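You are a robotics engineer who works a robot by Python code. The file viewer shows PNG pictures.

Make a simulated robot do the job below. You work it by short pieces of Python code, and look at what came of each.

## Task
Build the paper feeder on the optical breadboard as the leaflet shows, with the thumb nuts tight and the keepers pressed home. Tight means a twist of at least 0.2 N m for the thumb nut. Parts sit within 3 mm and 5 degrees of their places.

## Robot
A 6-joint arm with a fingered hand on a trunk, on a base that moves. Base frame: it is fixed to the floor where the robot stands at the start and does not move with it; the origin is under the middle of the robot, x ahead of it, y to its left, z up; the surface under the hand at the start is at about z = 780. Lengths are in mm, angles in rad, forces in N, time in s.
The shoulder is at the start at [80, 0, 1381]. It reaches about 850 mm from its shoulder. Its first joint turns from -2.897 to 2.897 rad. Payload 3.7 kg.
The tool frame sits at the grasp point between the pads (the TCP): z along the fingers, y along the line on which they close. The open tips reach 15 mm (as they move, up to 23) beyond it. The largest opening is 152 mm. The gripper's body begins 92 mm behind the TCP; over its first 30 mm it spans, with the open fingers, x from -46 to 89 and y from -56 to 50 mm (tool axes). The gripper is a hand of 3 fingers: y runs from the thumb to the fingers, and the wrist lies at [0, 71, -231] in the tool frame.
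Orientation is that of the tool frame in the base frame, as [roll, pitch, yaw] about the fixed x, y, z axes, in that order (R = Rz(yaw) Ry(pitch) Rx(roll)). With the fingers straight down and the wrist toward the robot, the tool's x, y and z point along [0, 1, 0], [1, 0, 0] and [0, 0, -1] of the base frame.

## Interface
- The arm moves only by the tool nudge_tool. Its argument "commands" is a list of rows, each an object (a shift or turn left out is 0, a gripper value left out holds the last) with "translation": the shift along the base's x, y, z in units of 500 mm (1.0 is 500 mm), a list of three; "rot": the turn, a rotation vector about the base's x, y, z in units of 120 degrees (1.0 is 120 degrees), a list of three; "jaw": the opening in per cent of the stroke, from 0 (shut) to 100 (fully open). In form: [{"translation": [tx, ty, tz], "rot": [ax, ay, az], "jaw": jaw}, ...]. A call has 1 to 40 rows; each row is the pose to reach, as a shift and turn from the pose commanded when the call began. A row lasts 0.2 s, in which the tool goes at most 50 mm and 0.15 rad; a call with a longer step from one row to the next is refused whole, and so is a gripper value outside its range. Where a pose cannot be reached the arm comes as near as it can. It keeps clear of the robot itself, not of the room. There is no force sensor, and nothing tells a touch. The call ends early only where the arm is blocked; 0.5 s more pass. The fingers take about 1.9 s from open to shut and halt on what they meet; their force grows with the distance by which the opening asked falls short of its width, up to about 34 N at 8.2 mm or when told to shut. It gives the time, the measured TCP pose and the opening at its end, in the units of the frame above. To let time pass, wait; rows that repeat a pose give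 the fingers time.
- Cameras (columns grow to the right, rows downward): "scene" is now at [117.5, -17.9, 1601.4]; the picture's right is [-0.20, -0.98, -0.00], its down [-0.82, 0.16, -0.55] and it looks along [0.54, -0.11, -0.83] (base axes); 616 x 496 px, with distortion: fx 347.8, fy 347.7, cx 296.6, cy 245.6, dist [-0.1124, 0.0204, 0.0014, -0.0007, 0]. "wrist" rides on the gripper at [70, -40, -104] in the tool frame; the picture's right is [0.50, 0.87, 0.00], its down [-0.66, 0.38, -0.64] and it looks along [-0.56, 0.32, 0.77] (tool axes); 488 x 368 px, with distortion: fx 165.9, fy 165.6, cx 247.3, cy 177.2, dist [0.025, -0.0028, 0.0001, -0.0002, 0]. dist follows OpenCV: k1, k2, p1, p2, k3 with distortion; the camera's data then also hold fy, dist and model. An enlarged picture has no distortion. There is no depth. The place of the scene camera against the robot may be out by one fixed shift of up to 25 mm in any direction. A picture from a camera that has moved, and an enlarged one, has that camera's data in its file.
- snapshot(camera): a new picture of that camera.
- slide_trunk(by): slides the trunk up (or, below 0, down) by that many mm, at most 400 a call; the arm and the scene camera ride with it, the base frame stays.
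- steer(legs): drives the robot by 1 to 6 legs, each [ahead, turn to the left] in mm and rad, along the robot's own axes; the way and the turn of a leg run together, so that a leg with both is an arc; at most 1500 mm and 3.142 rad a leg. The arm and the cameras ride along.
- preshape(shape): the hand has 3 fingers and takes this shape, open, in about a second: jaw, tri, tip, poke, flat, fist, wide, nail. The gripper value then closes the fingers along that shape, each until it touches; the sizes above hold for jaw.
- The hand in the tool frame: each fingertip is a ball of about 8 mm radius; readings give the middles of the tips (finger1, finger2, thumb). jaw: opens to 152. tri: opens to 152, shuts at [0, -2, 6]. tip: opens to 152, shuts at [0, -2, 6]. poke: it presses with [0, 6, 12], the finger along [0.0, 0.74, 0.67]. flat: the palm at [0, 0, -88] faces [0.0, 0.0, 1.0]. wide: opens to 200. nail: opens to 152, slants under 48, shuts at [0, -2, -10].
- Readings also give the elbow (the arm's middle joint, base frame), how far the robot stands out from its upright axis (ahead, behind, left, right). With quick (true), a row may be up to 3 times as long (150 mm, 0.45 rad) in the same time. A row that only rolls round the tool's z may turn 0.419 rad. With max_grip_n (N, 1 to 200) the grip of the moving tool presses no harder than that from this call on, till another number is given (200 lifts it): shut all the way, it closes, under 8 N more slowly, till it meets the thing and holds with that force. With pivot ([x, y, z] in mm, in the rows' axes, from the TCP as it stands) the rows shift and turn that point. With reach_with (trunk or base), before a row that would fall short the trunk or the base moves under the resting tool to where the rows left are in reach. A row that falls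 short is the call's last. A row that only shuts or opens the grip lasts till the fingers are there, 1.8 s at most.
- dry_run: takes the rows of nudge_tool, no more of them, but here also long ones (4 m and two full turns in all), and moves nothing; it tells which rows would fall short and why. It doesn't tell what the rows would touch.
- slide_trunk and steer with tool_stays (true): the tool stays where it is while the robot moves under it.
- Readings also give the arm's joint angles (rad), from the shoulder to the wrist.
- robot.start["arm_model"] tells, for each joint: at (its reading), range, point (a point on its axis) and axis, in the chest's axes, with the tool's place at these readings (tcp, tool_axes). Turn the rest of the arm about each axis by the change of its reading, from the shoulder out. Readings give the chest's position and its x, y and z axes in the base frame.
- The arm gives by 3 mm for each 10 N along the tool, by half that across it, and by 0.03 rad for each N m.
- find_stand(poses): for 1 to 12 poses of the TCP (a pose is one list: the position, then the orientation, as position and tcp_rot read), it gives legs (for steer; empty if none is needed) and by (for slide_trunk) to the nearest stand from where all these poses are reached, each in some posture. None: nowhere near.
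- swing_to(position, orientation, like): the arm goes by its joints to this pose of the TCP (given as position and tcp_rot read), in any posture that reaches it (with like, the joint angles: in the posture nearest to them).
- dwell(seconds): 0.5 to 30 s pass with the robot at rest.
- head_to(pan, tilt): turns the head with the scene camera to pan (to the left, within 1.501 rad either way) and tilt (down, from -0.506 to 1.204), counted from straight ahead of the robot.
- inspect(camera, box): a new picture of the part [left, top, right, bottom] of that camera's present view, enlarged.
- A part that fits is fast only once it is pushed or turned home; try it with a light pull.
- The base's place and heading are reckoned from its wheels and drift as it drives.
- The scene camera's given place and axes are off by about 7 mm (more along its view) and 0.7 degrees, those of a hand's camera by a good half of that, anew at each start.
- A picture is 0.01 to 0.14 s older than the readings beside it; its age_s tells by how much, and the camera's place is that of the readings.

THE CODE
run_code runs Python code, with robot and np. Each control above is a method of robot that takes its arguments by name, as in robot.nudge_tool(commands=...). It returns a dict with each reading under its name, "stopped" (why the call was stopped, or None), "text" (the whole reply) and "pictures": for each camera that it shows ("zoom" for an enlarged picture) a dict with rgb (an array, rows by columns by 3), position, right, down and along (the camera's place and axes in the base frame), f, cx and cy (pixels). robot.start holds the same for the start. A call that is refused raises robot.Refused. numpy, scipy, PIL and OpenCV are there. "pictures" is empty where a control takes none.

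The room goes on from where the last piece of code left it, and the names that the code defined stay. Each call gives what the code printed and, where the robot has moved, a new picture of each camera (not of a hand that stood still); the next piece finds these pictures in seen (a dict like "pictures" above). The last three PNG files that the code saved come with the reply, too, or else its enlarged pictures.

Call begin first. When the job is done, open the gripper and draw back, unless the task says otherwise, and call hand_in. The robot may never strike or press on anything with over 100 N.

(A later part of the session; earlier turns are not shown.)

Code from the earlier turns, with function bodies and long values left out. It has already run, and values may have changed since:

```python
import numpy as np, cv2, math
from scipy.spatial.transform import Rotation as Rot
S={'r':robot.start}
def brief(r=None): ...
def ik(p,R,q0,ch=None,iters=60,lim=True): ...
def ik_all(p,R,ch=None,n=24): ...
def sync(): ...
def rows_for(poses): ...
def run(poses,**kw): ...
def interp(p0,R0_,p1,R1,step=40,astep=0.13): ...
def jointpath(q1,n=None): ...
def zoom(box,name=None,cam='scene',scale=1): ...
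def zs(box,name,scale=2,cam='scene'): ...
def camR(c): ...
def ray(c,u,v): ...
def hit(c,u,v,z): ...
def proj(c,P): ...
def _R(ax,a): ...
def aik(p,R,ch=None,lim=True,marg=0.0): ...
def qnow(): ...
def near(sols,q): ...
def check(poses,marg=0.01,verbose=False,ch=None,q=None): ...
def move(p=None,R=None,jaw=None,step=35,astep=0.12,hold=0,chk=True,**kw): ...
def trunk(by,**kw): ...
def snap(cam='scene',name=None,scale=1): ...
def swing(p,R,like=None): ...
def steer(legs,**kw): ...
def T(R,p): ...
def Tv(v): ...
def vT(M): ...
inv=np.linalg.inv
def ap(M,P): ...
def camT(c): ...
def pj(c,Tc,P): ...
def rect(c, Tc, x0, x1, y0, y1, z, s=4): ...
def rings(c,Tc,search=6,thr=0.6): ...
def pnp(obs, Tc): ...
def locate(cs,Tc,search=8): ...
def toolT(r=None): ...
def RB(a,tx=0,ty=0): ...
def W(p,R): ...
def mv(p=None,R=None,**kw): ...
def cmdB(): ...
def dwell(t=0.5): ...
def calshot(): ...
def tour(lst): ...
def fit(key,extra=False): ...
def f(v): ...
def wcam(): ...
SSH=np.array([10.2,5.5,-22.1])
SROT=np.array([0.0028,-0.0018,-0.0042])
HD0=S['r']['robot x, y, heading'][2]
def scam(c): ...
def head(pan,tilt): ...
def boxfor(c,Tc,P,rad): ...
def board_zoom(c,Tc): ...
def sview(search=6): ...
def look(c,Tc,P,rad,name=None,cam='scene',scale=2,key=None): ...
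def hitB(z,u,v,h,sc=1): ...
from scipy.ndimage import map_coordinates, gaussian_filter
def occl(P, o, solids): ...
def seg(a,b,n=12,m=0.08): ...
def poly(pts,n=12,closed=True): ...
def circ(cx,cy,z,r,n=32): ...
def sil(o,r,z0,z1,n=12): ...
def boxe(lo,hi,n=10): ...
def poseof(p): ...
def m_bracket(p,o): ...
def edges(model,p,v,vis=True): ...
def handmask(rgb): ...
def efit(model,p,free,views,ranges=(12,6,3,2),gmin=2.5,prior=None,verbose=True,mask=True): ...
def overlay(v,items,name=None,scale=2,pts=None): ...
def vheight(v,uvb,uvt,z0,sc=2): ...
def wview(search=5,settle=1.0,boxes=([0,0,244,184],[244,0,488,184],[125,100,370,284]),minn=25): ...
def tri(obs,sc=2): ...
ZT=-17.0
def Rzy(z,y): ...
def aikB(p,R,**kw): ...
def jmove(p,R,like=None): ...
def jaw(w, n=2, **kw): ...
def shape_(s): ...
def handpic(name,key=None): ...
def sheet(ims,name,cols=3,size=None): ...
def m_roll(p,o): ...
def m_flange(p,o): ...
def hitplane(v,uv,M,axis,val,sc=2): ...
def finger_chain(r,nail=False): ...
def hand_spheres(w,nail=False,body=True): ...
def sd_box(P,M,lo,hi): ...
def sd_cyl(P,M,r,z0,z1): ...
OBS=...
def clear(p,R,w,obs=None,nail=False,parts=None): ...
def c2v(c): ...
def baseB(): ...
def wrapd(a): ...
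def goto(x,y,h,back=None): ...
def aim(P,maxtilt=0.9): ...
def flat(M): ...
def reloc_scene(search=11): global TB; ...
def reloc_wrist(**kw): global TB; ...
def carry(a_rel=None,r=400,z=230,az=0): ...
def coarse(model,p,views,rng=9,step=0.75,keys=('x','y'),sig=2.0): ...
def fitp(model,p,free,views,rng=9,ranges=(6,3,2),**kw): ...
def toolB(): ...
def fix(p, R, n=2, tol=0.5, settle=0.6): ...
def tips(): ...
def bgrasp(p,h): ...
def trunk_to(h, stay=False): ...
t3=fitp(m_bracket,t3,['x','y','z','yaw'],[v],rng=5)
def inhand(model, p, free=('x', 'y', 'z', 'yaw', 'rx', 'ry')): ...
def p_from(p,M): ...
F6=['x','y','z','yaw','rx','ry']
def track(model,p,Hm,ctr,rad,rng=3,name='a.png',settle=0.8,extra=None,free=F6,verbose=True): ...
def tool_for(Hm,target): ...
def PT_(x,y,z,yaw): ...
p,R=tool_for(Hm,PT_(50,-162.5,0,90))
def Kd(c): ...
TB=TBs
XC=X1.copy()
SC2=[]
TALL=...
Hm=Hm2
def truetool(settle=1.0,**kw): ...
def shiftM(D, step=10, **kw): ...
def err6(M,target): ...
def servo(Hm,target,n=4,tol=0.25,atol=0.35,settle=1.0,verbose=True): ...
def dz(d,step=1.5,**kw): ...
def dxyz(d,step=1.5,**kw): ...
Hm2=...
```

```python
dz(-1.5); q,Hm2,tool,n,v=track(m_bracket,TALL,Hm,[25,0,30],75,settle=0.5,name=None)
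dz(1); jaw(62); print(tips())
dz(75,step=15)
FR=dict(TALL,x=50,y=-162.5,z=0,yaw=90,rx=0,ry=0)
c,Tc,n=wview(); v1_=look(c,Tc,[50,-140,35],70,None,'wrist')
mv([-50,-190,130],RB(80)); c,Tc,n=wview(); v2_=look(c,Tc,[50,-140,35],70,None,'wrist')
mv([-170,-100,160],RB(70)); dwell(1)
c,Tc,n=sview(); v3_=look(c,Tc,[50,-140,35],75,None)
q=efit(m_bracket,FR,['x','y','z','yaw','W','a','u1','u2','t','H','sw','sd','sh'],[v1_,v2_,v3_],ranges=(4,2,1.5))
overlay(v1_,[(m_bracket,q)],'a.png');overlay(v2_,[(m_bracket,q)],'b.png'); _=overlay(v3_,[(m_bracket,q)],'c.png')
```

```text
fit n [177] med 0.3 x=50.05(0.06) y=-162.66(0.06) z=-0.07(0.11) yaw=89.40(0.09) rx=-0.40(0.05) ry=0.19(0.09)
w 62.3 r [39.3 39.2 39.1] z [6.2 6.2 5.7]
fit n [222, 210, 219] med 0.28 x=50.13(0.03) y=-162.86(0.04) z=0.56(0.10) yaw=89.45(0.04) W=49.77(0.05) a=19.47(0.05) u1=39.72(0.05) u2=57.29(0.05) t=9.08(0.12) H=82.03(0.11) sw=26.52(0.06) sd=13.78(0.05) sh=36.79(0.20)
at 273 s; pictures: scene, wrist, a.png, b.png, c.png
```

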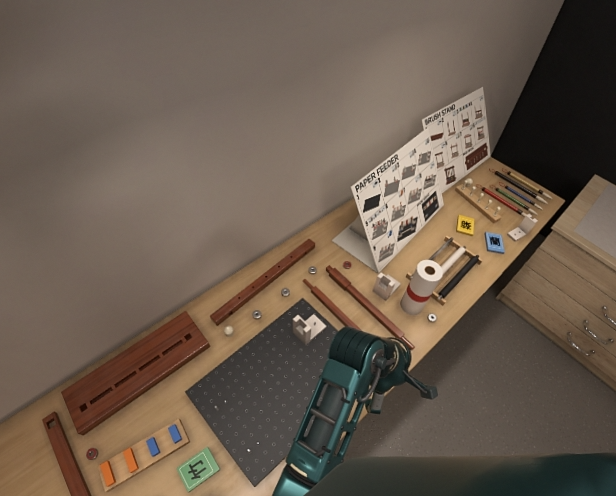

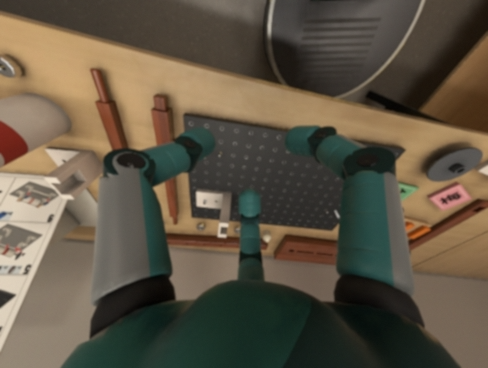

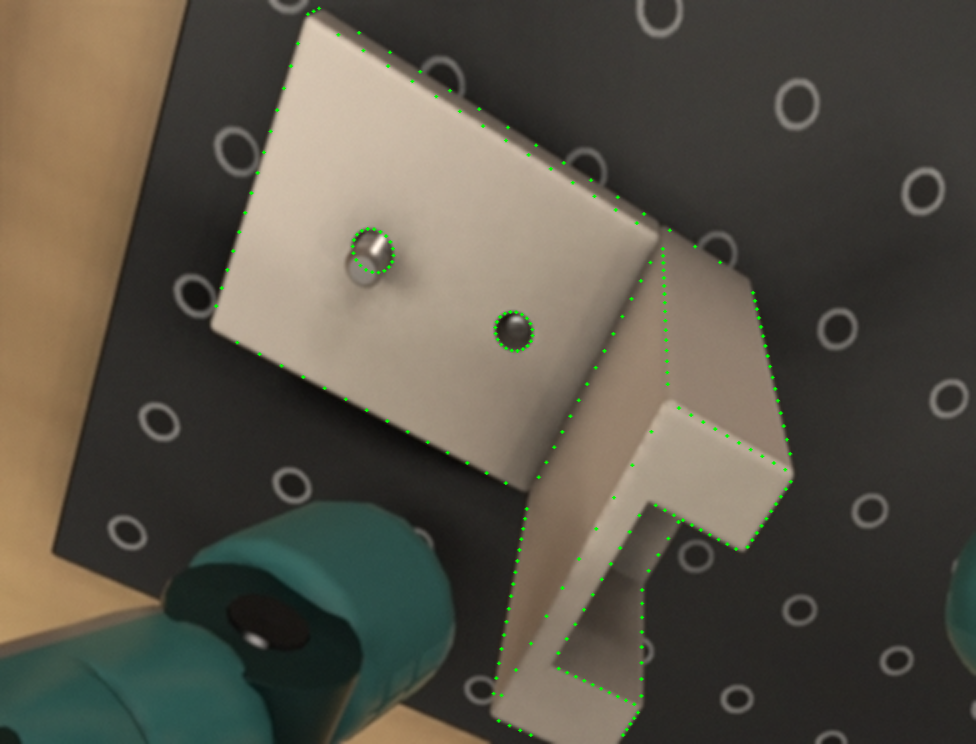

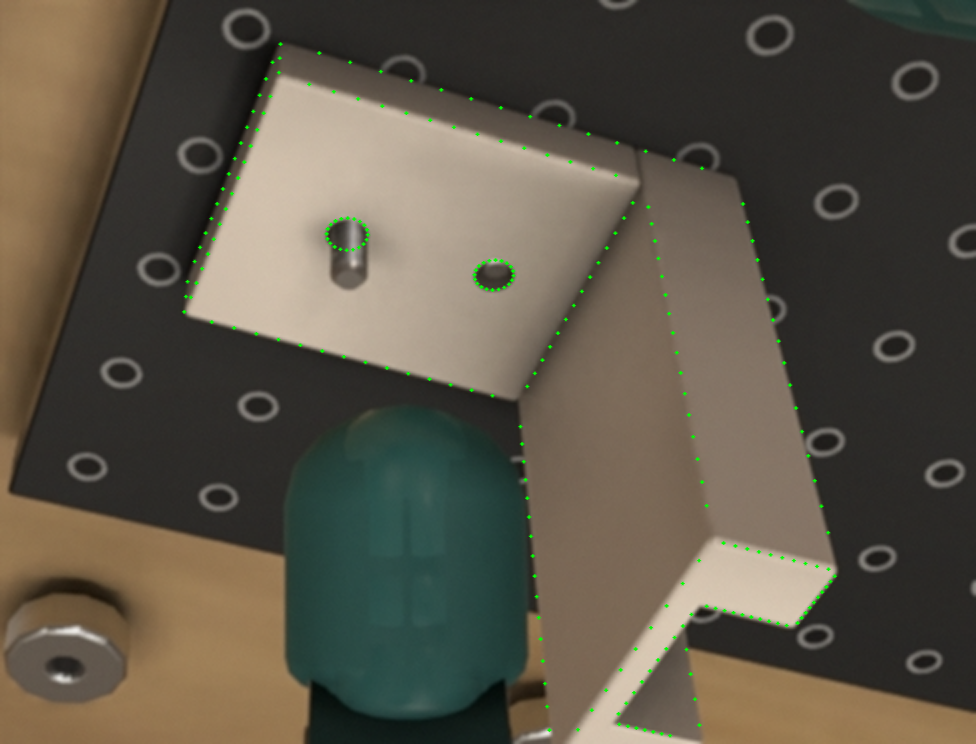

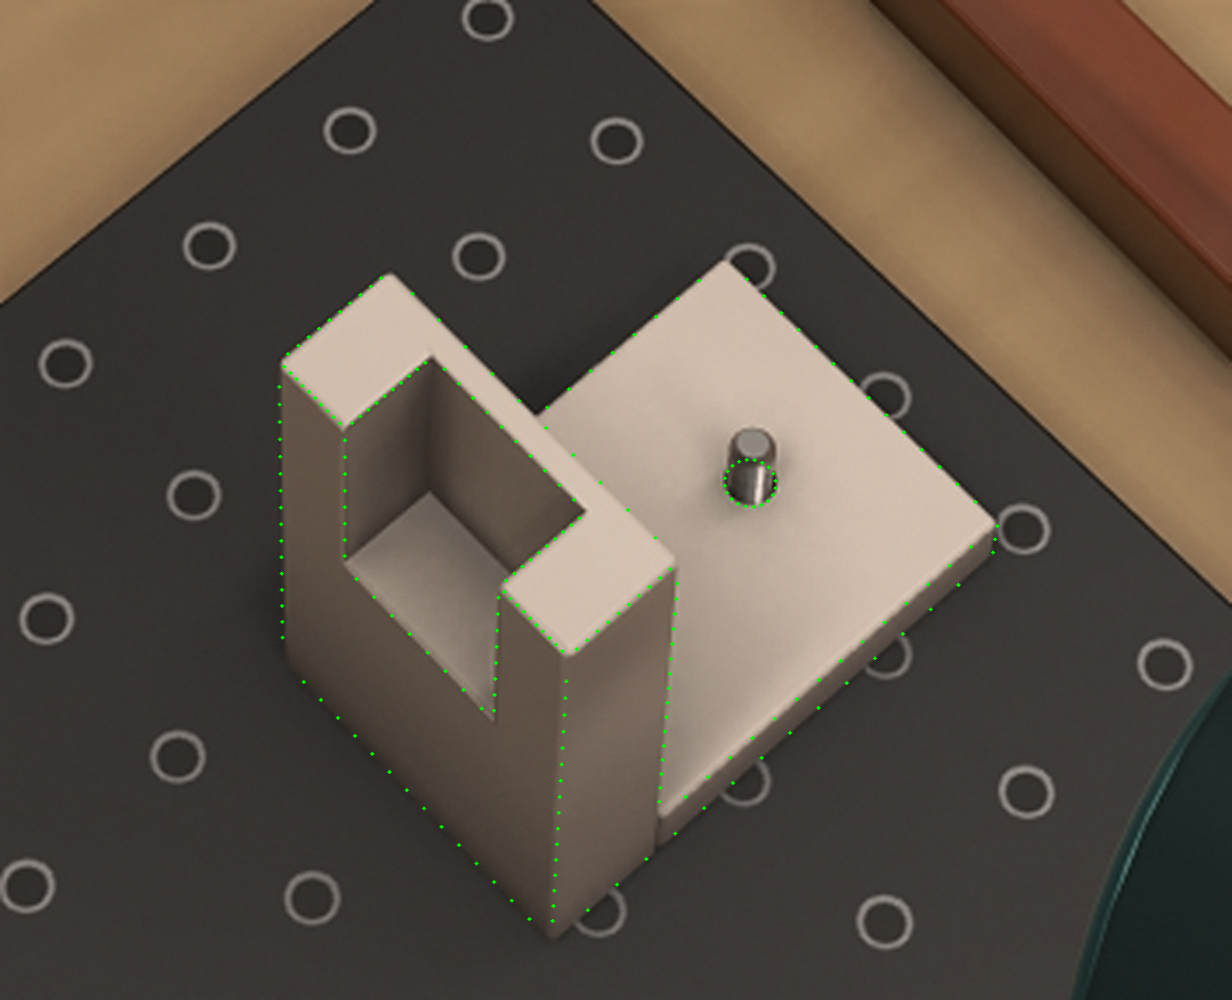

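```python
TALL=dict(W=49.7,a=19.6,u1=39.5,u2=57.1,t=9.8,H=82.8,sw=26.55,sd=13.75,sh=37,r0=3.25,r1=3.15)
FR=dict(FR,**TALL); FR.update(x=50.1,y=-162.7,yaw=89.45)
def obs_bracket(name,p):
    M=poseof(p); OBS[name+'_up']=('b',M,(p['u1'],-p['W']/2,0),(p['u2'],p['W']/2,p['H'])); OBS[name+'_ft']=('b',M,(-p['a'],-p['W']/2,0),(p['u1'],p['W']/2,p['t']))
obs_bracket('FR',FR)
# scene camera error model: a shift in the robot's frame plus one in the camera's
def fit_scene():
    global SSH,SCAM,SROT
    A=[];b=[];rv=[]
    for nom,true,dh in SC2:
        A.append(np.hstack([Rot.from_euler('z',dh).as_matrix(),nom[:3,:3]])); b.append(true[:3,3]-nom[:3,3]); rv.append(vT(inv(nom)@true)[3:])
    A=np.vstack(A+[np.hstack([np.zeros((3,3)),np.eye(3)*0.1])]); b=np.concatenate(b+[np.zeros(3)])
    x=np.linalg.lstsq(A,b,rcond=None)[0]; SSH=x[:3]; SCAM=x[3:]; SROT=np.mean(rv,0); print(x,SROT,(A@x-b).std())
c,Tc,n=reloc_wrist(settle=0)
for pan,tilt in ((-1.1,0.85),(-0.5,0.7),(-0.1,0.9)):
    head(pan,tilt); c,Ts,n=sview(9)
    if n: SC2.append((camT(c),TB@Ts,S['r']['robot x, y, heading'][2]-HD0))
fit_scene()
def scam(c):
    M=camT(c).copy(); dh=S['r']['robot x, y, heading'][2]-HD0
    M[:3,3]+=Rot.from_euler('z',dh).as_matrix()@SSH+M[:3,:3]@SCAM; M[:3,:3]=M[:3,:3]@Rot.from_rotvec(SROT).as_matrix()
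    return inv(TB)@M
head(-1.45,0.7); snap('scene','a.png',1.5)
mv([-170,-60,230],RB(80)); mv(*carry(130,400,240,az=-20))
r=swing(*W(*carry(-130,420,240,az=0))); brief()
```

```text
reloc wrist 145 [ 0.008 -0.269 -0.92 ] -0.0009
[  4.66    5.181 -14.903  -0.898   0.301   9.415] [ 0.004 -0.002 -0.004] 0.5690286110130898
t 289.9 pos [793.2, 162.9, 1037.0] rot [-3.14, 0.001, -0.655] w 62.2 stop None q [0.183, 0.101, 0.0, 2.131, 0.613, -1.791, 2.36]
at 290 s; pictures: scene, wrist, a.png
```

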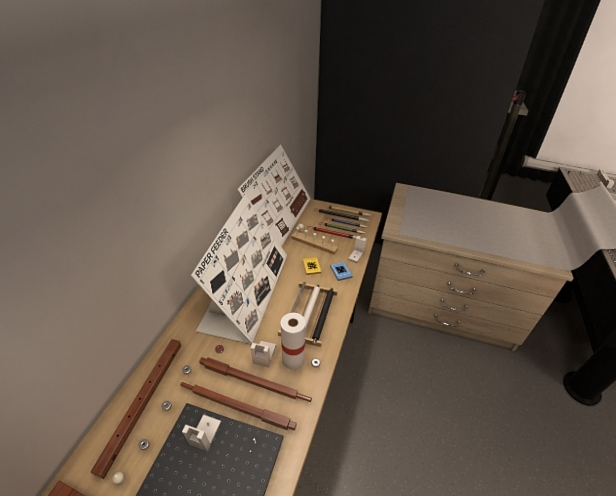

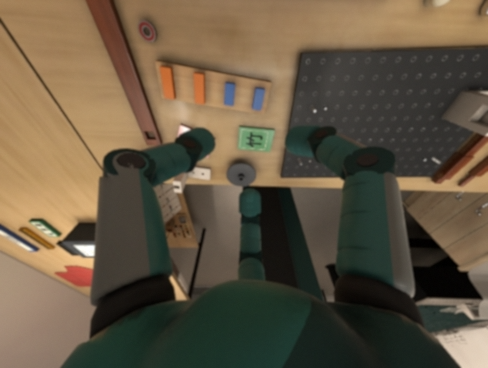

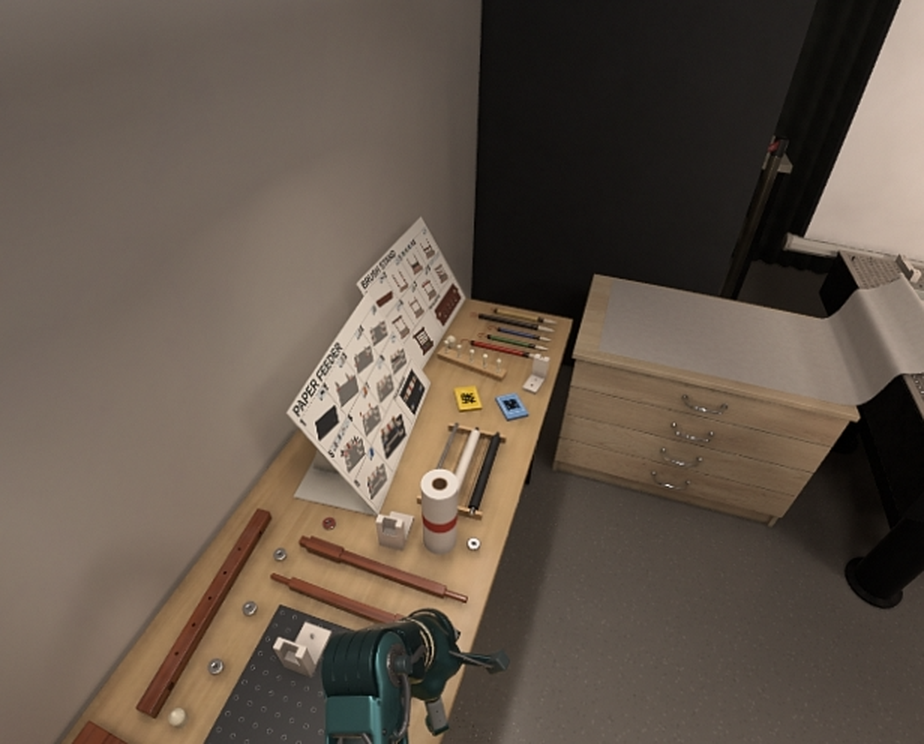

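```python
MAST=np.array([[-95,155],[-95,-155],[-270,155],[-270,-155.]])
def mast_gap(x,y,h):
    c,s=np.cos(np.radians(h)),np.sin(np.radians(h)); P=np.array([x,y])+MAST@np.array([[c,s],[-s,c]])
    return float(np.min((-195+0.0435*P[:,1])-P[:,0]))
def legs_gap(legs):
    x,y,h=baseB(); g=1e9
    for L,t in legs:
        for k in range(20):
            h+=np.degrees(t)/20; x+=L/20*np.cos(np.radians(h)); y+=L/20*np.sin(np.radians(h)); g=min(g,mast_gap(x,y,h))
    return g,(x,y,h)
def plan(x,y,h,pre=0,post=0,back=None):
    b=baseB(); p0=b[:2]-pre*np.array([np.cos(np.radians(b[2])),np.sin(np.radians(b[2]))]); p1=np.array([x,y])-post*np.array([np.cos(np.radians(h)),np.sin(np.radians(h))])
    d=p1-p0; L=np.linalg.norm(d); a=np.degrees(np.arctan2(d[1],d[0]))
    if back is None: back=abs(a)>92
    if back: a=wrapd(a+180); L=-L
    if abs(L)<3: a=b[2]; L=0
    legs=[[-pre,0],[0,np.radians(wrapd(a-b[2]))],[L,0],[0,np.radians(wrapd(h-a))],[post,0]]
    return [l for l in legs if abs(l[0])>1 or abs(l[1])>0.005]
def goto(x,y,h,back=None):
    best=None
    for pre in (0,40,80,120,160):
        for post in (0,40,80,120,160):
            legs=plan(x,y,h,pre,post,back); g,_=legs_gap(legs)
            if g>45 and (best is None or pre+post<best[0]): best=(pre+post,legs,g)
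    print('legs',np.round(best[1],2).tolist(),'gap',round(best[2]))
    r=steer(best[1]); dwell(1.5); sync(); return r
goto(-410,-100,0,back=False); print(baseB())
mv(*carry(-130,400,240,az=-70))
reloc_scene()
```

```text
legs [[-80.0, 0.0], [0.0, -1.74], [301.26, 0.0], [0.0, 1.56]] gap 61
[-400.712  -97.863    2.658]
reloc scene 157 0.007 [-6.06   3.077  0.923 -0.     0.     0.003]
base [-394.93   -99.845    2.505]
at 307 s; pictures: scene, wrist, loc.png
```

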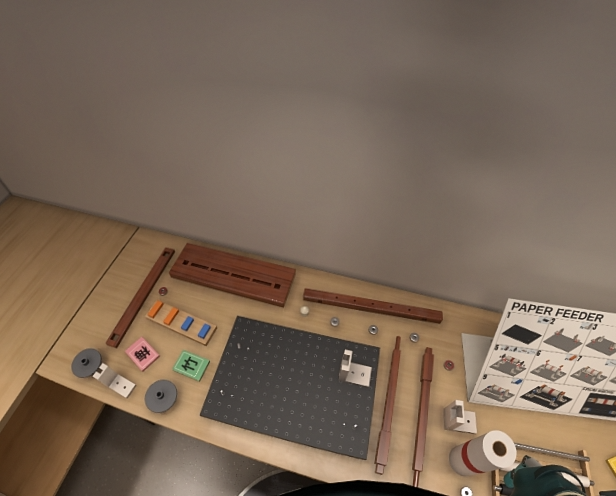

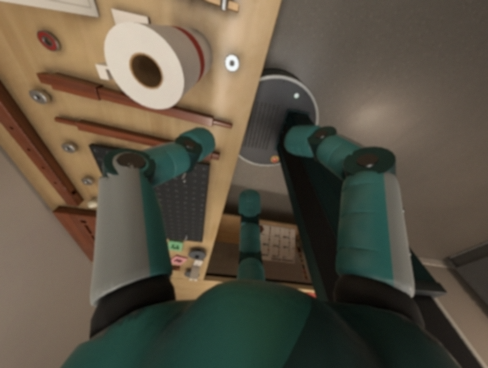

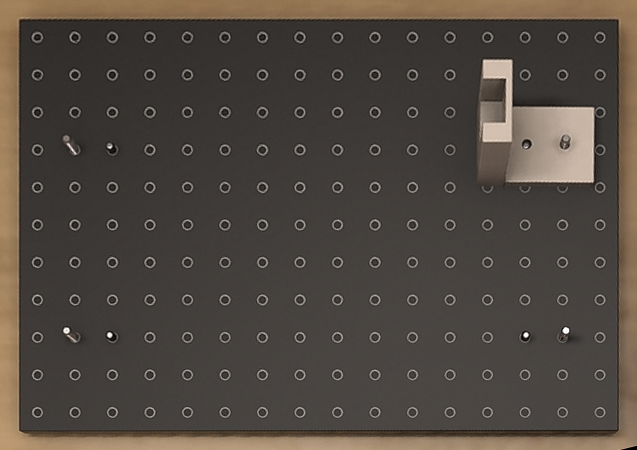

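```python
def bgrasp(p,h): return ap(poseof(p),[58.5,0,h+6])
tr=dict(TALL,x=-3.3,y=-433.7,z=ZT,yaw=93.1,rx=0,ry=0)
g=bgrasp(tr,36); R=RB(tr['yaw']+120); print(g,clear(g,R,62))
mv([-150,-300,240],RB(-150)); mv([g[0],g[1],230],R)
trunk_to(640); p,_=cmdB(); print(p,aikB(g,R))
mv([g[0],g[1],130],R,step=20); fix([g[0],g[1],130],R)
c,Tc,n=wview(settle=0.5); print(n); v=look(c,Tc,ap(poseof(tr),[25,0,40]),70,None,'wrist')
t3=fitp(m_bracket,tr,['x','y','z','yaw'],[v],rng=7)
_=overlay(v,[(m_bracket,t3)],'a.png'); aim([-50,-400,100])
```

```text
[  -6.464 -375.286   25.   ] {'leaf': (45.8, 4), 'roll': (6.5, 3), 'table': (27.5, 0), 'board': (144.6, 2), 'wall': (265.7, 4), 'FR_up': (206.3, 2), 'FR_ft': (158.5, 2)}
check fail at 3 of 7 [ 460. -424. 1037.] s None prev [ 1.351  0.025  0.     2.224  0.744 -1.954  2.178] all [array([ 1.321,  0.018,  0.   ,  2.232,  0.779, -2.003,  2.125]), array([ 1.321,  0.018,  0.   ,  2.232, -2.363,  2.003, -1.016]), array([ 1.321,  1.616,  0.   , -1.762,  1.861, -0.729, -0.219]), array([ 1.321,  1.616,  0.   , -1.762, -1.28 ,  0.729,  2.923])]
Traceback (most recent call last):
  File "code55", line 5, in <module>
    mv([-150,-300,240],RB(-150)); mv([g[0],g[1],230],R)
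    ~~^^^^^^^^^^^^^^^^^^^^^^^^^^
  File "code18", line 9, in mv
    return move(None if p is None else ap(TB,p),None if R is None else TB[:3,:3]@R,**kw)
  File "code11", line 19, in move
    if chk and not check(ps): raise RuntimeError('unreachable')
                              ^^^^^^^^^^^^^^^^^^^^^^^^^^^^^^^^^
RuntimeError: unreachable
at 307 s; pictures: none, as the robot has not moved
```

```python
R=RB(tr['yaw']+120,0,6); print(clear(g,R,62))
jmove([-120,-330,235],RB(-172))
mv([g[0],g[1],215],R)
trunk_to(630); p,_=cmdB(); print(p,aikB(g,R))
mv([g[0],g[1],130],R,step=20); fix([g[0],g[1],130],R)
c,Tc,n=wview(settle=0.5); print(n); v=look(c,Tc,ap(poseof(tr),[25,0,40]),70,None,'wrist')
t3=fitp(m_bracket,tr,['x','y','z','yaw'],[v],rng=7)
_=overlay(v,[(m_bracket,t3)],'a.png'); aim([-50,-400,100])
```

```text
{'leaf': (33.4, 4), 'roll': (20.6, 3), 'table': (24.1, 2), 'board': (143.0, 2), 'wall': (254.6, 4), 'FR_up': (206.2, 2), 'FR_ft': (156.7, 2)}
joint path 11 min z 235.0
[  -7.172 -375.486  169.311] [array([ 0.9  ,  0.395,  0.   ,  1.047,  0.618, -1.432,  1.643])]
0
fit n [235] med 0.3 x=-4.26(0.06) y=-433.32(0.03) z=-17.84(0.13) yaw=93.26(0.06)
at 319 s; pictures: scene, wrist, a.png
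```

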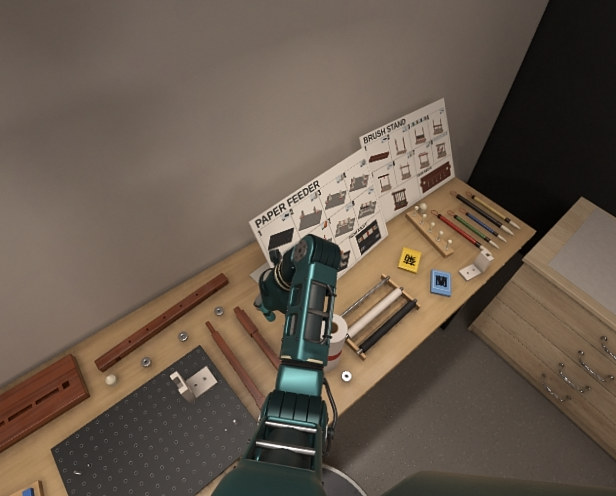

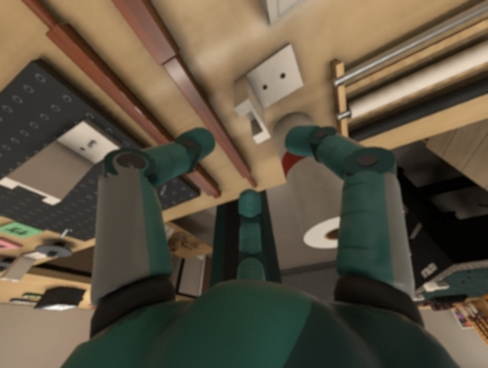

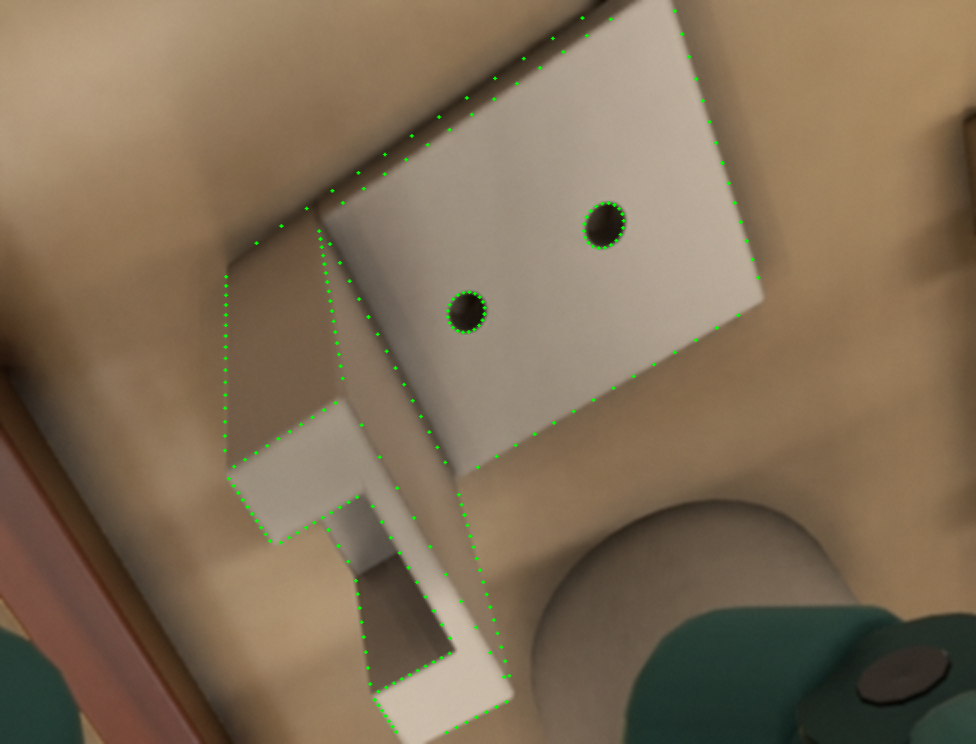

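```python
g=bgrasp(t3,37); R=RB(t3['yaw']+120,0,6)
mv(g+[0,0,40],R,step=15); mv(g+[0,0,10],R,step=10); fix(g+[0,0,10],R); mv(g,R,step=5); print(fix(g,R))
for w in (40,30,22,17): jaw(w); dwell(0.5); print(w,tips())
Hm=inhand(m_bracket,t3)
q,Hm,tool,n,v=track(m_bracket,TALL,Hm,[25,0,35],72,rng=5); print(vT(Hm))
dz(15,step=4)
q,Hm,tool,n,v=track(m_bracket,TALL,Hm,[25,0,35],72); print(vT(Hm),tips())
```

```text
(array([ 0.454, -2.246,  0.652]), array([-0.   ,  0.001,  0.003]))
40 w 40.4 r [29.1 28.9 28.3] z [6.  6.1 5.7]
30 w 28.7 r [22.9 24.3 22.5] z [7.1 6.3 5.5]
22 w 24.4 r [23.1 10.  12.3] z [7.  2.1 1.4]
17 w 24.5 r [24.1  9.5  7.8] z [5.8 0.9 0. ]
fit n [173] med 0.26 x=0.00(0.07) y=-431.77(0.06) z=-17.13(0.14) yaw=94.07(0.10) rx=-0.19(0.09) ry=-1.76(0.11)
[53.837 21.058 41.896 -0.779  3.037  0.177]
fit n [98] med 0.45 x=1.22(0.13) y=-431.82(0.09) z=-4.83(0.26) yaw=97.78(0.26) rx=0.33(0.16) ry=0.50(0.23)
[53.739 18.548 44.016  0.681 -3.019 -0.138] w 24.1 r [24.1  8.8  7.1] z [ 5.8  0.6 -1.5]
at 336 s; pictures: scene, wrist, a.png
```

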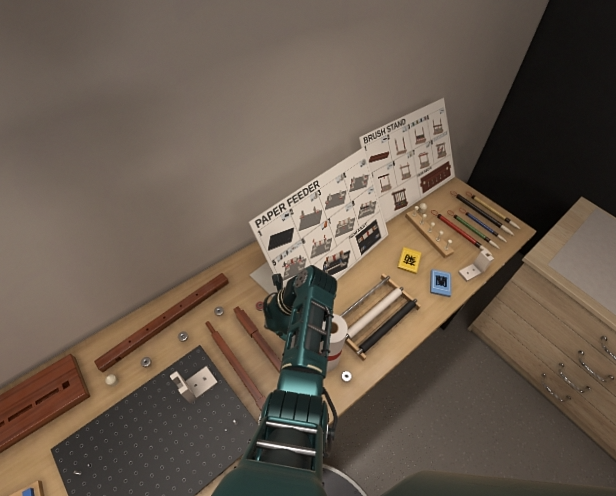

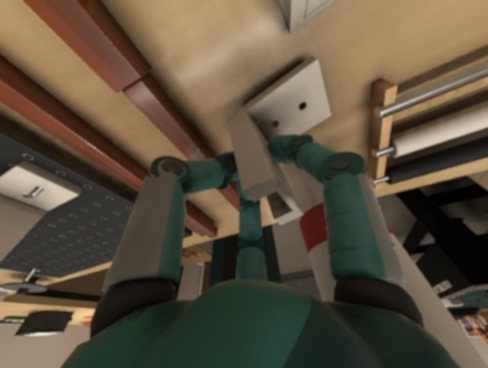

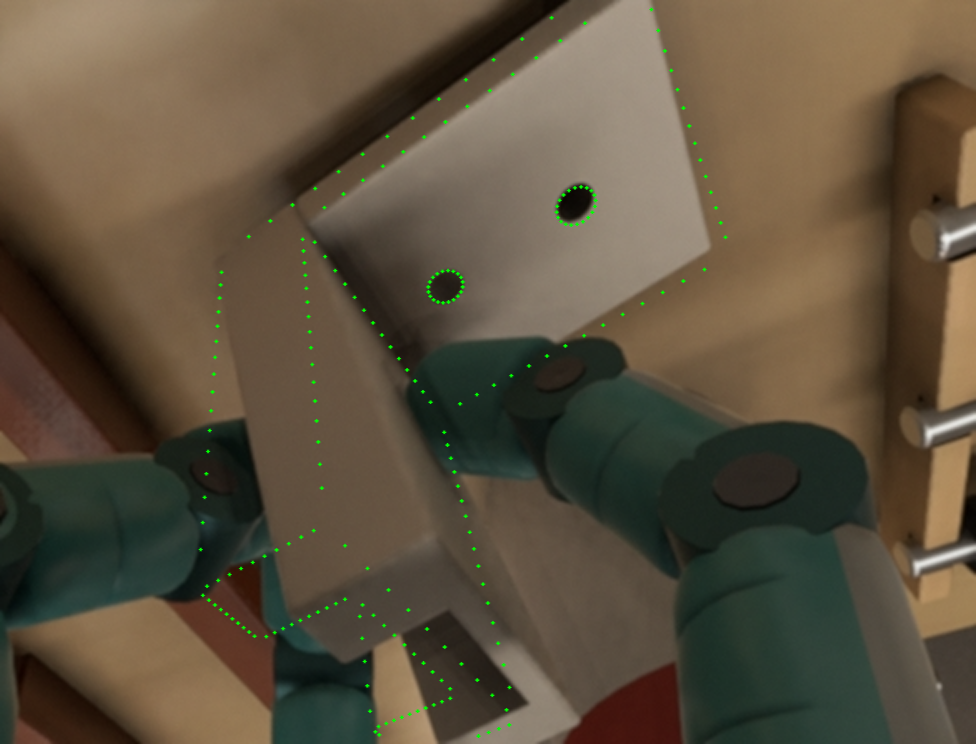

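```python
c,Tc,n=wview(settle=0.5); v=look(c,Tc,ap(poseof(q),[25,0,40]),85,None,'wrist')
best=None
q0=dict(q,ry=-15,z=-8,yaw=95,rx=0)
def score(model,p,v):
    im=gaussian_filter(v['rgb'].astype(np.float32),(1.5,1.5,0)); gy,gx=np.gradient(im,axis=(0,1)); mk=handmask(v['rgb']); gx[mk]=0; gy[mk]=0
    uv,nn,ok=edges(model,p,v); x=np.round(uv[ok,0]).astype(int); y=np.round(uv[ok,1]).astype(int); nn=nn[ok]
    return np.sqrt(np.minimum(np.linalg.norm(gx[y,x]*nn[:,0,None]+gy[y,x]*nn[:,1,None],axis=1),20)).sum()
for ry in (-8,-12,-16,-20):
    qq=fitp(m_bracket,dict(q0,ry=ry),F6,[v],rng=8,ranges=(10,6,3,2)); s_=score(m_bracket,qq,v); print(s_)
    if best is None or s_>best[0]: best=(s_,qq)
qq=best[1]; _=overlay(v,[(m_bracket,qq)],'a.png')
print(ap(inv(poseof(qq))@toolB(),np.array(S['r']['fingertips'])))
print(ap(poseof(qq),[[-20,25,0],[-20,-25,0],[57,25,0],[57,-25,0]]))
```

```text
fit n [200] med 0.25 x=2.16(0.06) y=-430.31(0.06) z=-5.57(0.08) yaw=95.35(0.12) rx=-3.81(0.09) ry=-6.72(0.06)
785.1997813857624
fit n [163] med 0.33 x=1.32(0.07) y=-430.40(0.07) z=-7.13(0.13) yaw=94.24(0.13) rx=-2.85(0.13) ry=-9.28(0.09)
671.0215838836274
fit n [112] med 0.34 x=1.40(0.09) y=-429.32(0.11) z=-6.44(0.18) yaw=91.30(0.16) rx=-1.83(0.26) ry=-16.99(0.10)
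541.1537047474744
fit n [101] med 0.36 x=-0.11(0.18) y=-431.22(0.08) z=-8.92(0.22) yaw=93.02(0.26) rx=1.01(0.26) ry=-18.88(0.10)
456.9911060519439
[[34.786  4.084 36.691]
 [63.377 10.219 39.948]
 [62.987 -3.86  39.714]]
[[ -20.842 -452.213   -9.561]
 [  28.867 -447.952   -6.264]
 [ -27.965 -376.074   -0.55 ]
 [  21.744 -371.814    2.746]]
at 337 s; pictures: scene, wrist, a.png
```

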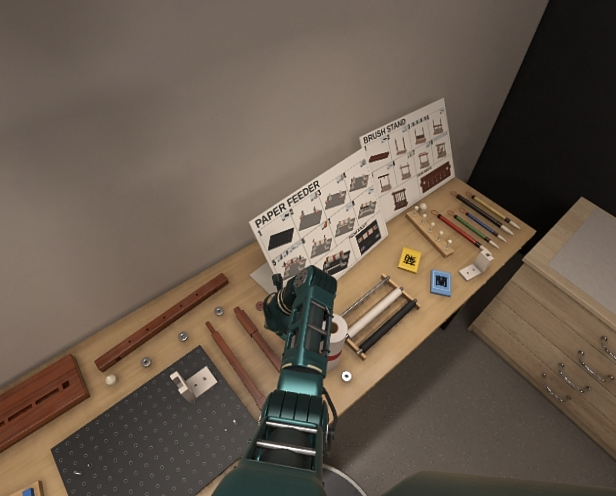

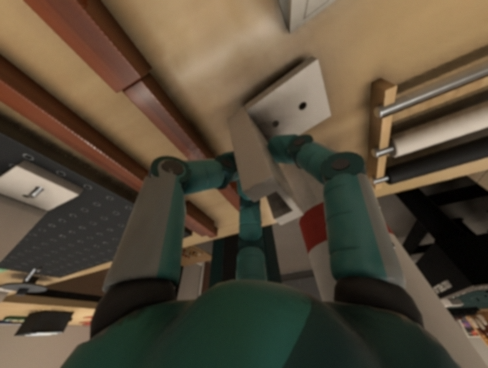

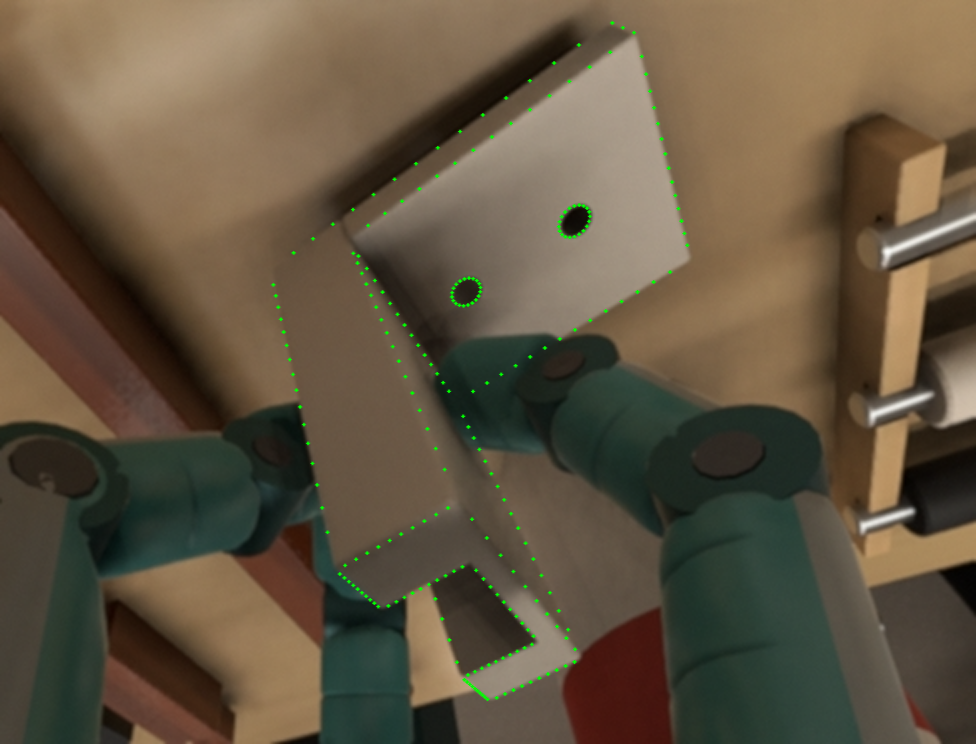

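```python
Hm=inv(wcam()@inv(XC))@poseof(qq); H0=Hm.copy()
dwell(3); q,Hm,tool,n,v=track(m_bracket,TALL,Hm,[25,0,35],80); print(err6(Hm,H0),tips())
dz(12,step=4); q,Hm,tool,n,v=track(m_bracket,TALL,Hm,[25,0,35],80); print(err6(Hm,H0),tips())
```

```text
fit n [197] med 0.28 x=2.05(0.06) y=-430.34(0.07) z=-5.56(0.07) yaw=95.40(0.11) rx=-3.78(0.09) ry=-6.72(0.07)
[ 0.011  0.021 -0.01  -0.027 -0.002 -0.052] w 24.1 r [24.1  8.8  7.1] z [ 5.8  0.6 -1.5]
fit n [196] med 0.25 x=2.15(0.06) y=-430.85(0.09) z=6.85(0.08) yaw=95.38(0.12) rx=-3.85(0.08) ry=-6.72(0.08)
[ 0.045  0.004 -0.025  0.035  0.02  -0.033] w 24.1 r [24.1  8.8  7.1] z [ 5.8  0.6 -1.5]
at 342 s; pictures: scene, wrist, a.png
```

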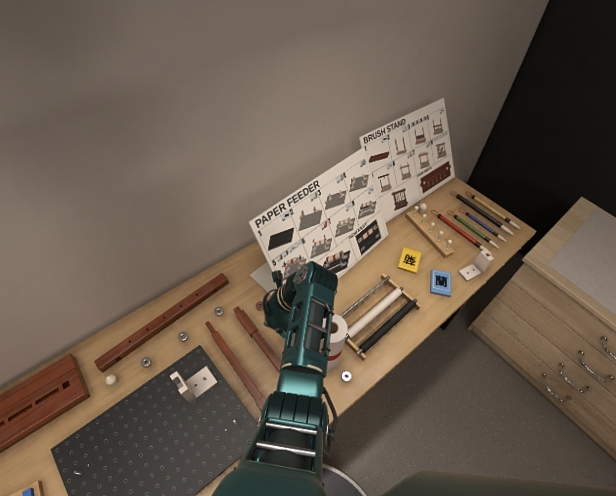

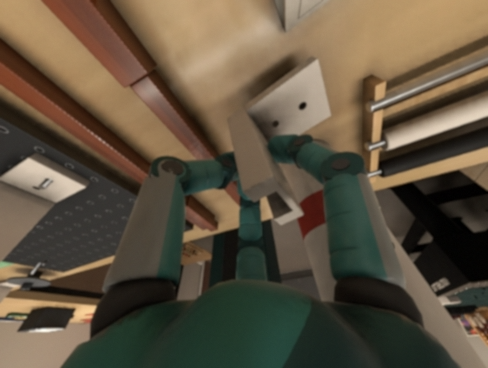

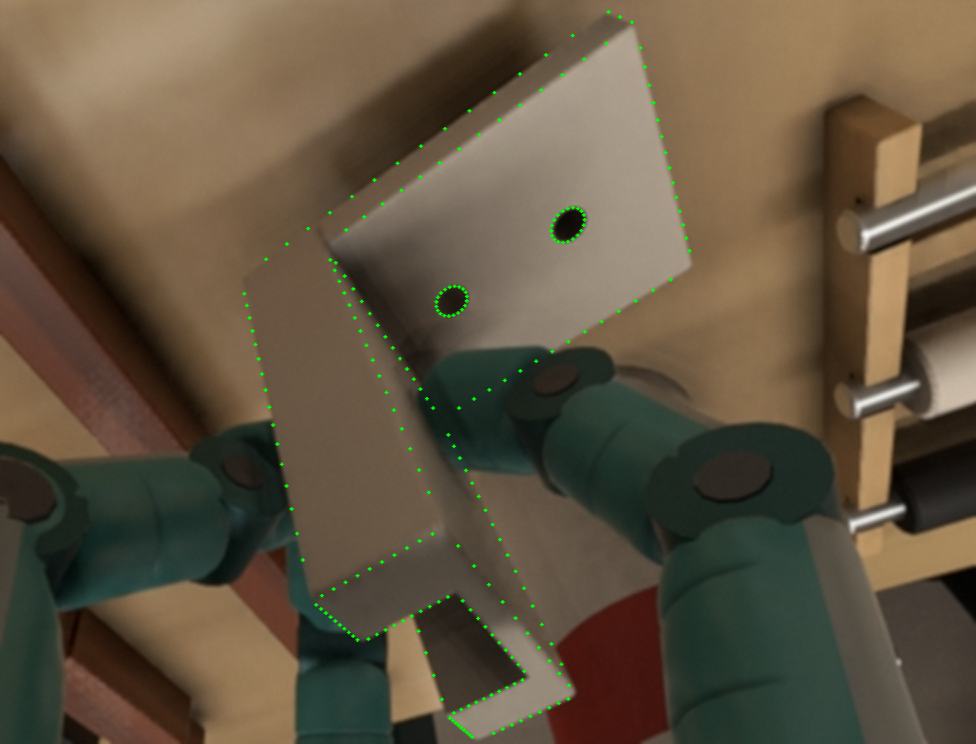

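```python
p,R=cmdB(); mv(p+[0,15,70],R,step=15); trunk_to(678); p,R=cmdB(); print(p)
for x,y in ((-30,20),(-50,0),(-10,10),(-70,20),(-30,50)):
  ok=[]
  for yaw in range(170,272,5):
    up_=np.array([x,y,0.]); org=up_-58.5*np.array([np.cos(np.radians(yaw)),np.sin(np.radians(yaw)),0])
    p1,R1=tool_for(Hm,PT_(org[0],org[1],0,yaw))
    a=all(any(q[6]>0 for q in aikB(p1+[0,0,h],R1,marg=0.03)) for h in (0,25,45))
    b=all(any(q[6]>0 for q in aikB(up_+[0,0,42+h],RB(yaw),marg=0.03)) for h in (0,30,65))
    ok.append('%d:%s%s'%(yaw,'P' if a else '-','G' if b else '-'))
  print(x,y,' '.join(ok))
```

```text
[  -7.535 -360.206  170.411]
-30 20 170:P- 175:P- 180:P- 185:P- 190:P- 195:P- 200:P- 205:P- 210:PG 215:-G 220:-G 225:-G 230:-G 235:-G 240:-G 245:-G 250:-G 255:-G 260:-G 265:-G 270:-G
-50 0 170:P- 175:P- 180:P- 185:P- 190:P- 195:P- 200:P- 205:P- 210:-G 215:-G 220:-G 225:-G 230:-G 235:-G 240:-G 245:-G 250:-G 255:-G 260:-G 265:-G 270:-G
-10 10 170:P- 175:P- 180:P- 185:P- 190:P- 195:P- 200:P- 205:P- 210:PG 215:-G 220:-G 225:-G 230:-G 235:-G 240:-G 245:-G 250:-G 255:-G 260:-G 265:-G 270:-G
-70 20 170:P- 175:P- 180:P- 185:P- 190:P- 195:P- 200:P- 205:P- 210:P- 215:-G 220:-G 225:-G 230:-G 235:-G 240:-G 245:-G 250:-G 255:-G 260:-G 265:-G 270:-G
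-30 50 170:P- 175:P- 180:P- 185:P- 190:P- 195:P- 200:P- 205:P- 210:P- 215:PG 220:PG 225:-G 230:-G 235:-G 240:-G 245:-G 250:-G 255:-G 260:-G 265:-G 270:-G
at 346 s; pictures: scene, wrist
```

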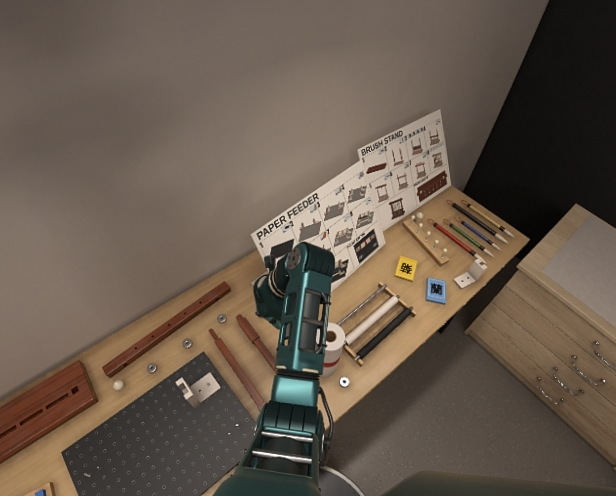

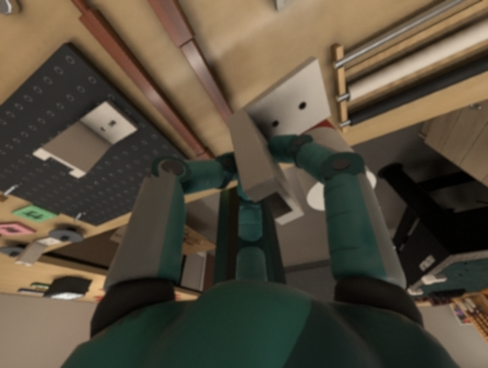

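```python
yaw=217; org=np.array([-30,50.])-58.5*np.array([np.cos(np.radians(yaw)),np.sin(np.radians(yaw))])
def goobj(Hm,M,**kw): return mv(*tool_for(Hm,M),**kw)
goobj(Hm,PT_(-20,-290,125,105),step=25)
goobj(Hm,PT_(0,-70,110,140),step=25)
goobj(Hm,PT_(org[0],org[1]-20,55,185),step=25)
goobj(Hm,PT_(org[0],org[1],14,yaw),step=15)
c,Tc,n=reloc_wrist()
q,Hm,tool,n,v=track(m_bracket,TALL,Hm,[25,0,35],80); print(err6(Hm,H0),tips())
M=servo(Hm,PT_(org[0],org[1],3,yaw),n=2,tol=2,atol=0.6)
dz(-M[2,3]-0.5)
q,Hm2,tool,n,v=track(m_bracket,TALL,Hm,[25,0,35],80); print(err6(Hm2,Hm),tips())
```

```text
reloc wrist 79 [0.24  1.587 1.501] 0.0002
fit n [216] med 0.32 x=14.91(0.06) y=84.79(0.07) z=11.09(0.06) yaw=-142.75(0.10) rx=-0.36(0.08) ry=-0.77(0.05)
[ 0.209 -0.775  0.277  0.854 -0.218 -0.529] w 24.3 r [24.   8.   5.1] z [ 6.6 -0.4 -0.6]
 servo 79 [-1.8  -0.41  8.1  -0.18  0.83  0.25]
 servo 77 [-0.47  0.08  0.72  0.16 -0.14  0.19]
fit n [217] med 0.33 x=17.82(0.07) y=85.32(0.07) z=-0.12(0.06) yaw=-142.84(0.11) rx=-0.20(0.08) ry=0.12(0.06)
[-0.054 -0.011  0.075  0.192 -0.034  0.024] w 24.3 r [24.   8.   5.1] z [ 6.6 -0.4 -0.6]
at 359 s; pictures: scene, wrist, a.png
```

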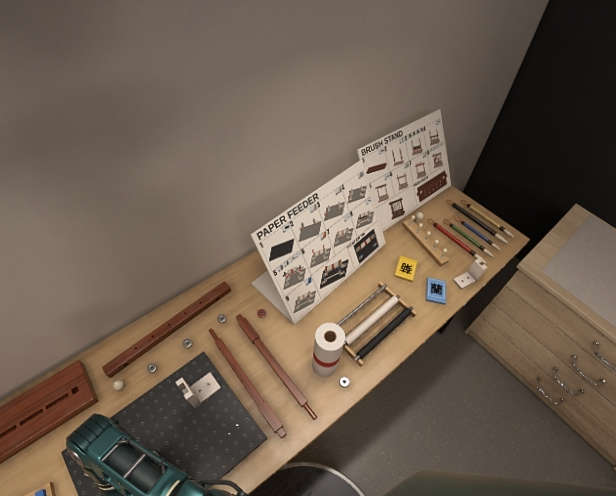

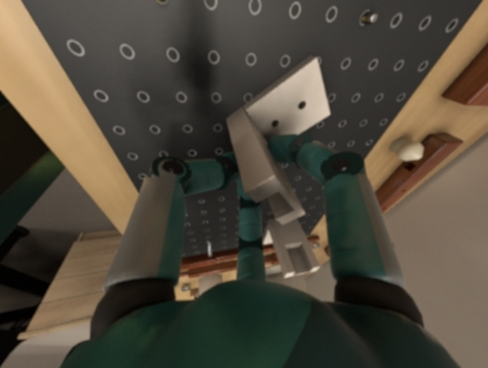

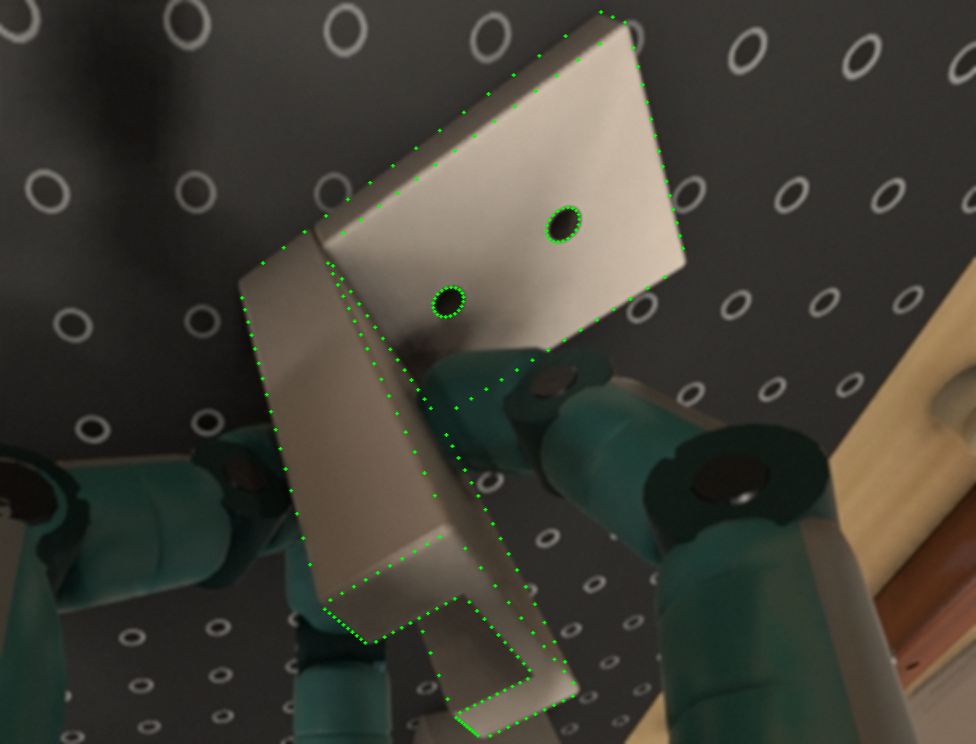

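```python
jaw(40); jaw(105); print(tips())
q,Hm2,tool,n,v=track(m_bracket,TALL,Hm,[25,0,35],80,name=None)
g=bgrasp(q,36); R=RB(q['yaw']); print(g,cmdB()[0])
obs_bracket('tmp',q)
p0,Rc=cmdB(); ps=interp(p0,Rc,g+[0,0,12],R)
print(min(min(x[0] for x in clear(a,b,105).values()) for a,b in ps))
mv(g+[0,0,12],R); fix(g+[0,0,12],R)
c,Tc,n=wview(settle=0.5); v=look(c,Tc,ap(poseof(q),[25,0,40]),75,None,'wrist')
t3=fitp(m_bracket,dict(q,rx=0,ry=0,z=0),['x','y','z','yaw'],[v],rng=4); _=overlay(v,[(m_bracket,t3)],'a.png')
del OBS['tmp_up'],OBS['tmp_ft']
```

```text
w 102.9 r [59.8 60.5 61.4] z [5.8 6.1 6.4]
fit n [226] med 0.35 x=15.23(0.07) y=82.94(0.08) z=-0.17(0.07) yaw=-143.60(0.12) rx=-0.20(0.08) ry=0.08(0.06)
[-31.819  48.067  41.739] [-28.469  46.457  39.043]
13.5
fit n [228] med 0.3 x=15.14(0.05) y=83.00(0.04) z=-0.05(0.07) yaw=-144.03(0.07)
at 369 s; pictures: scene, wrist, a.png
```

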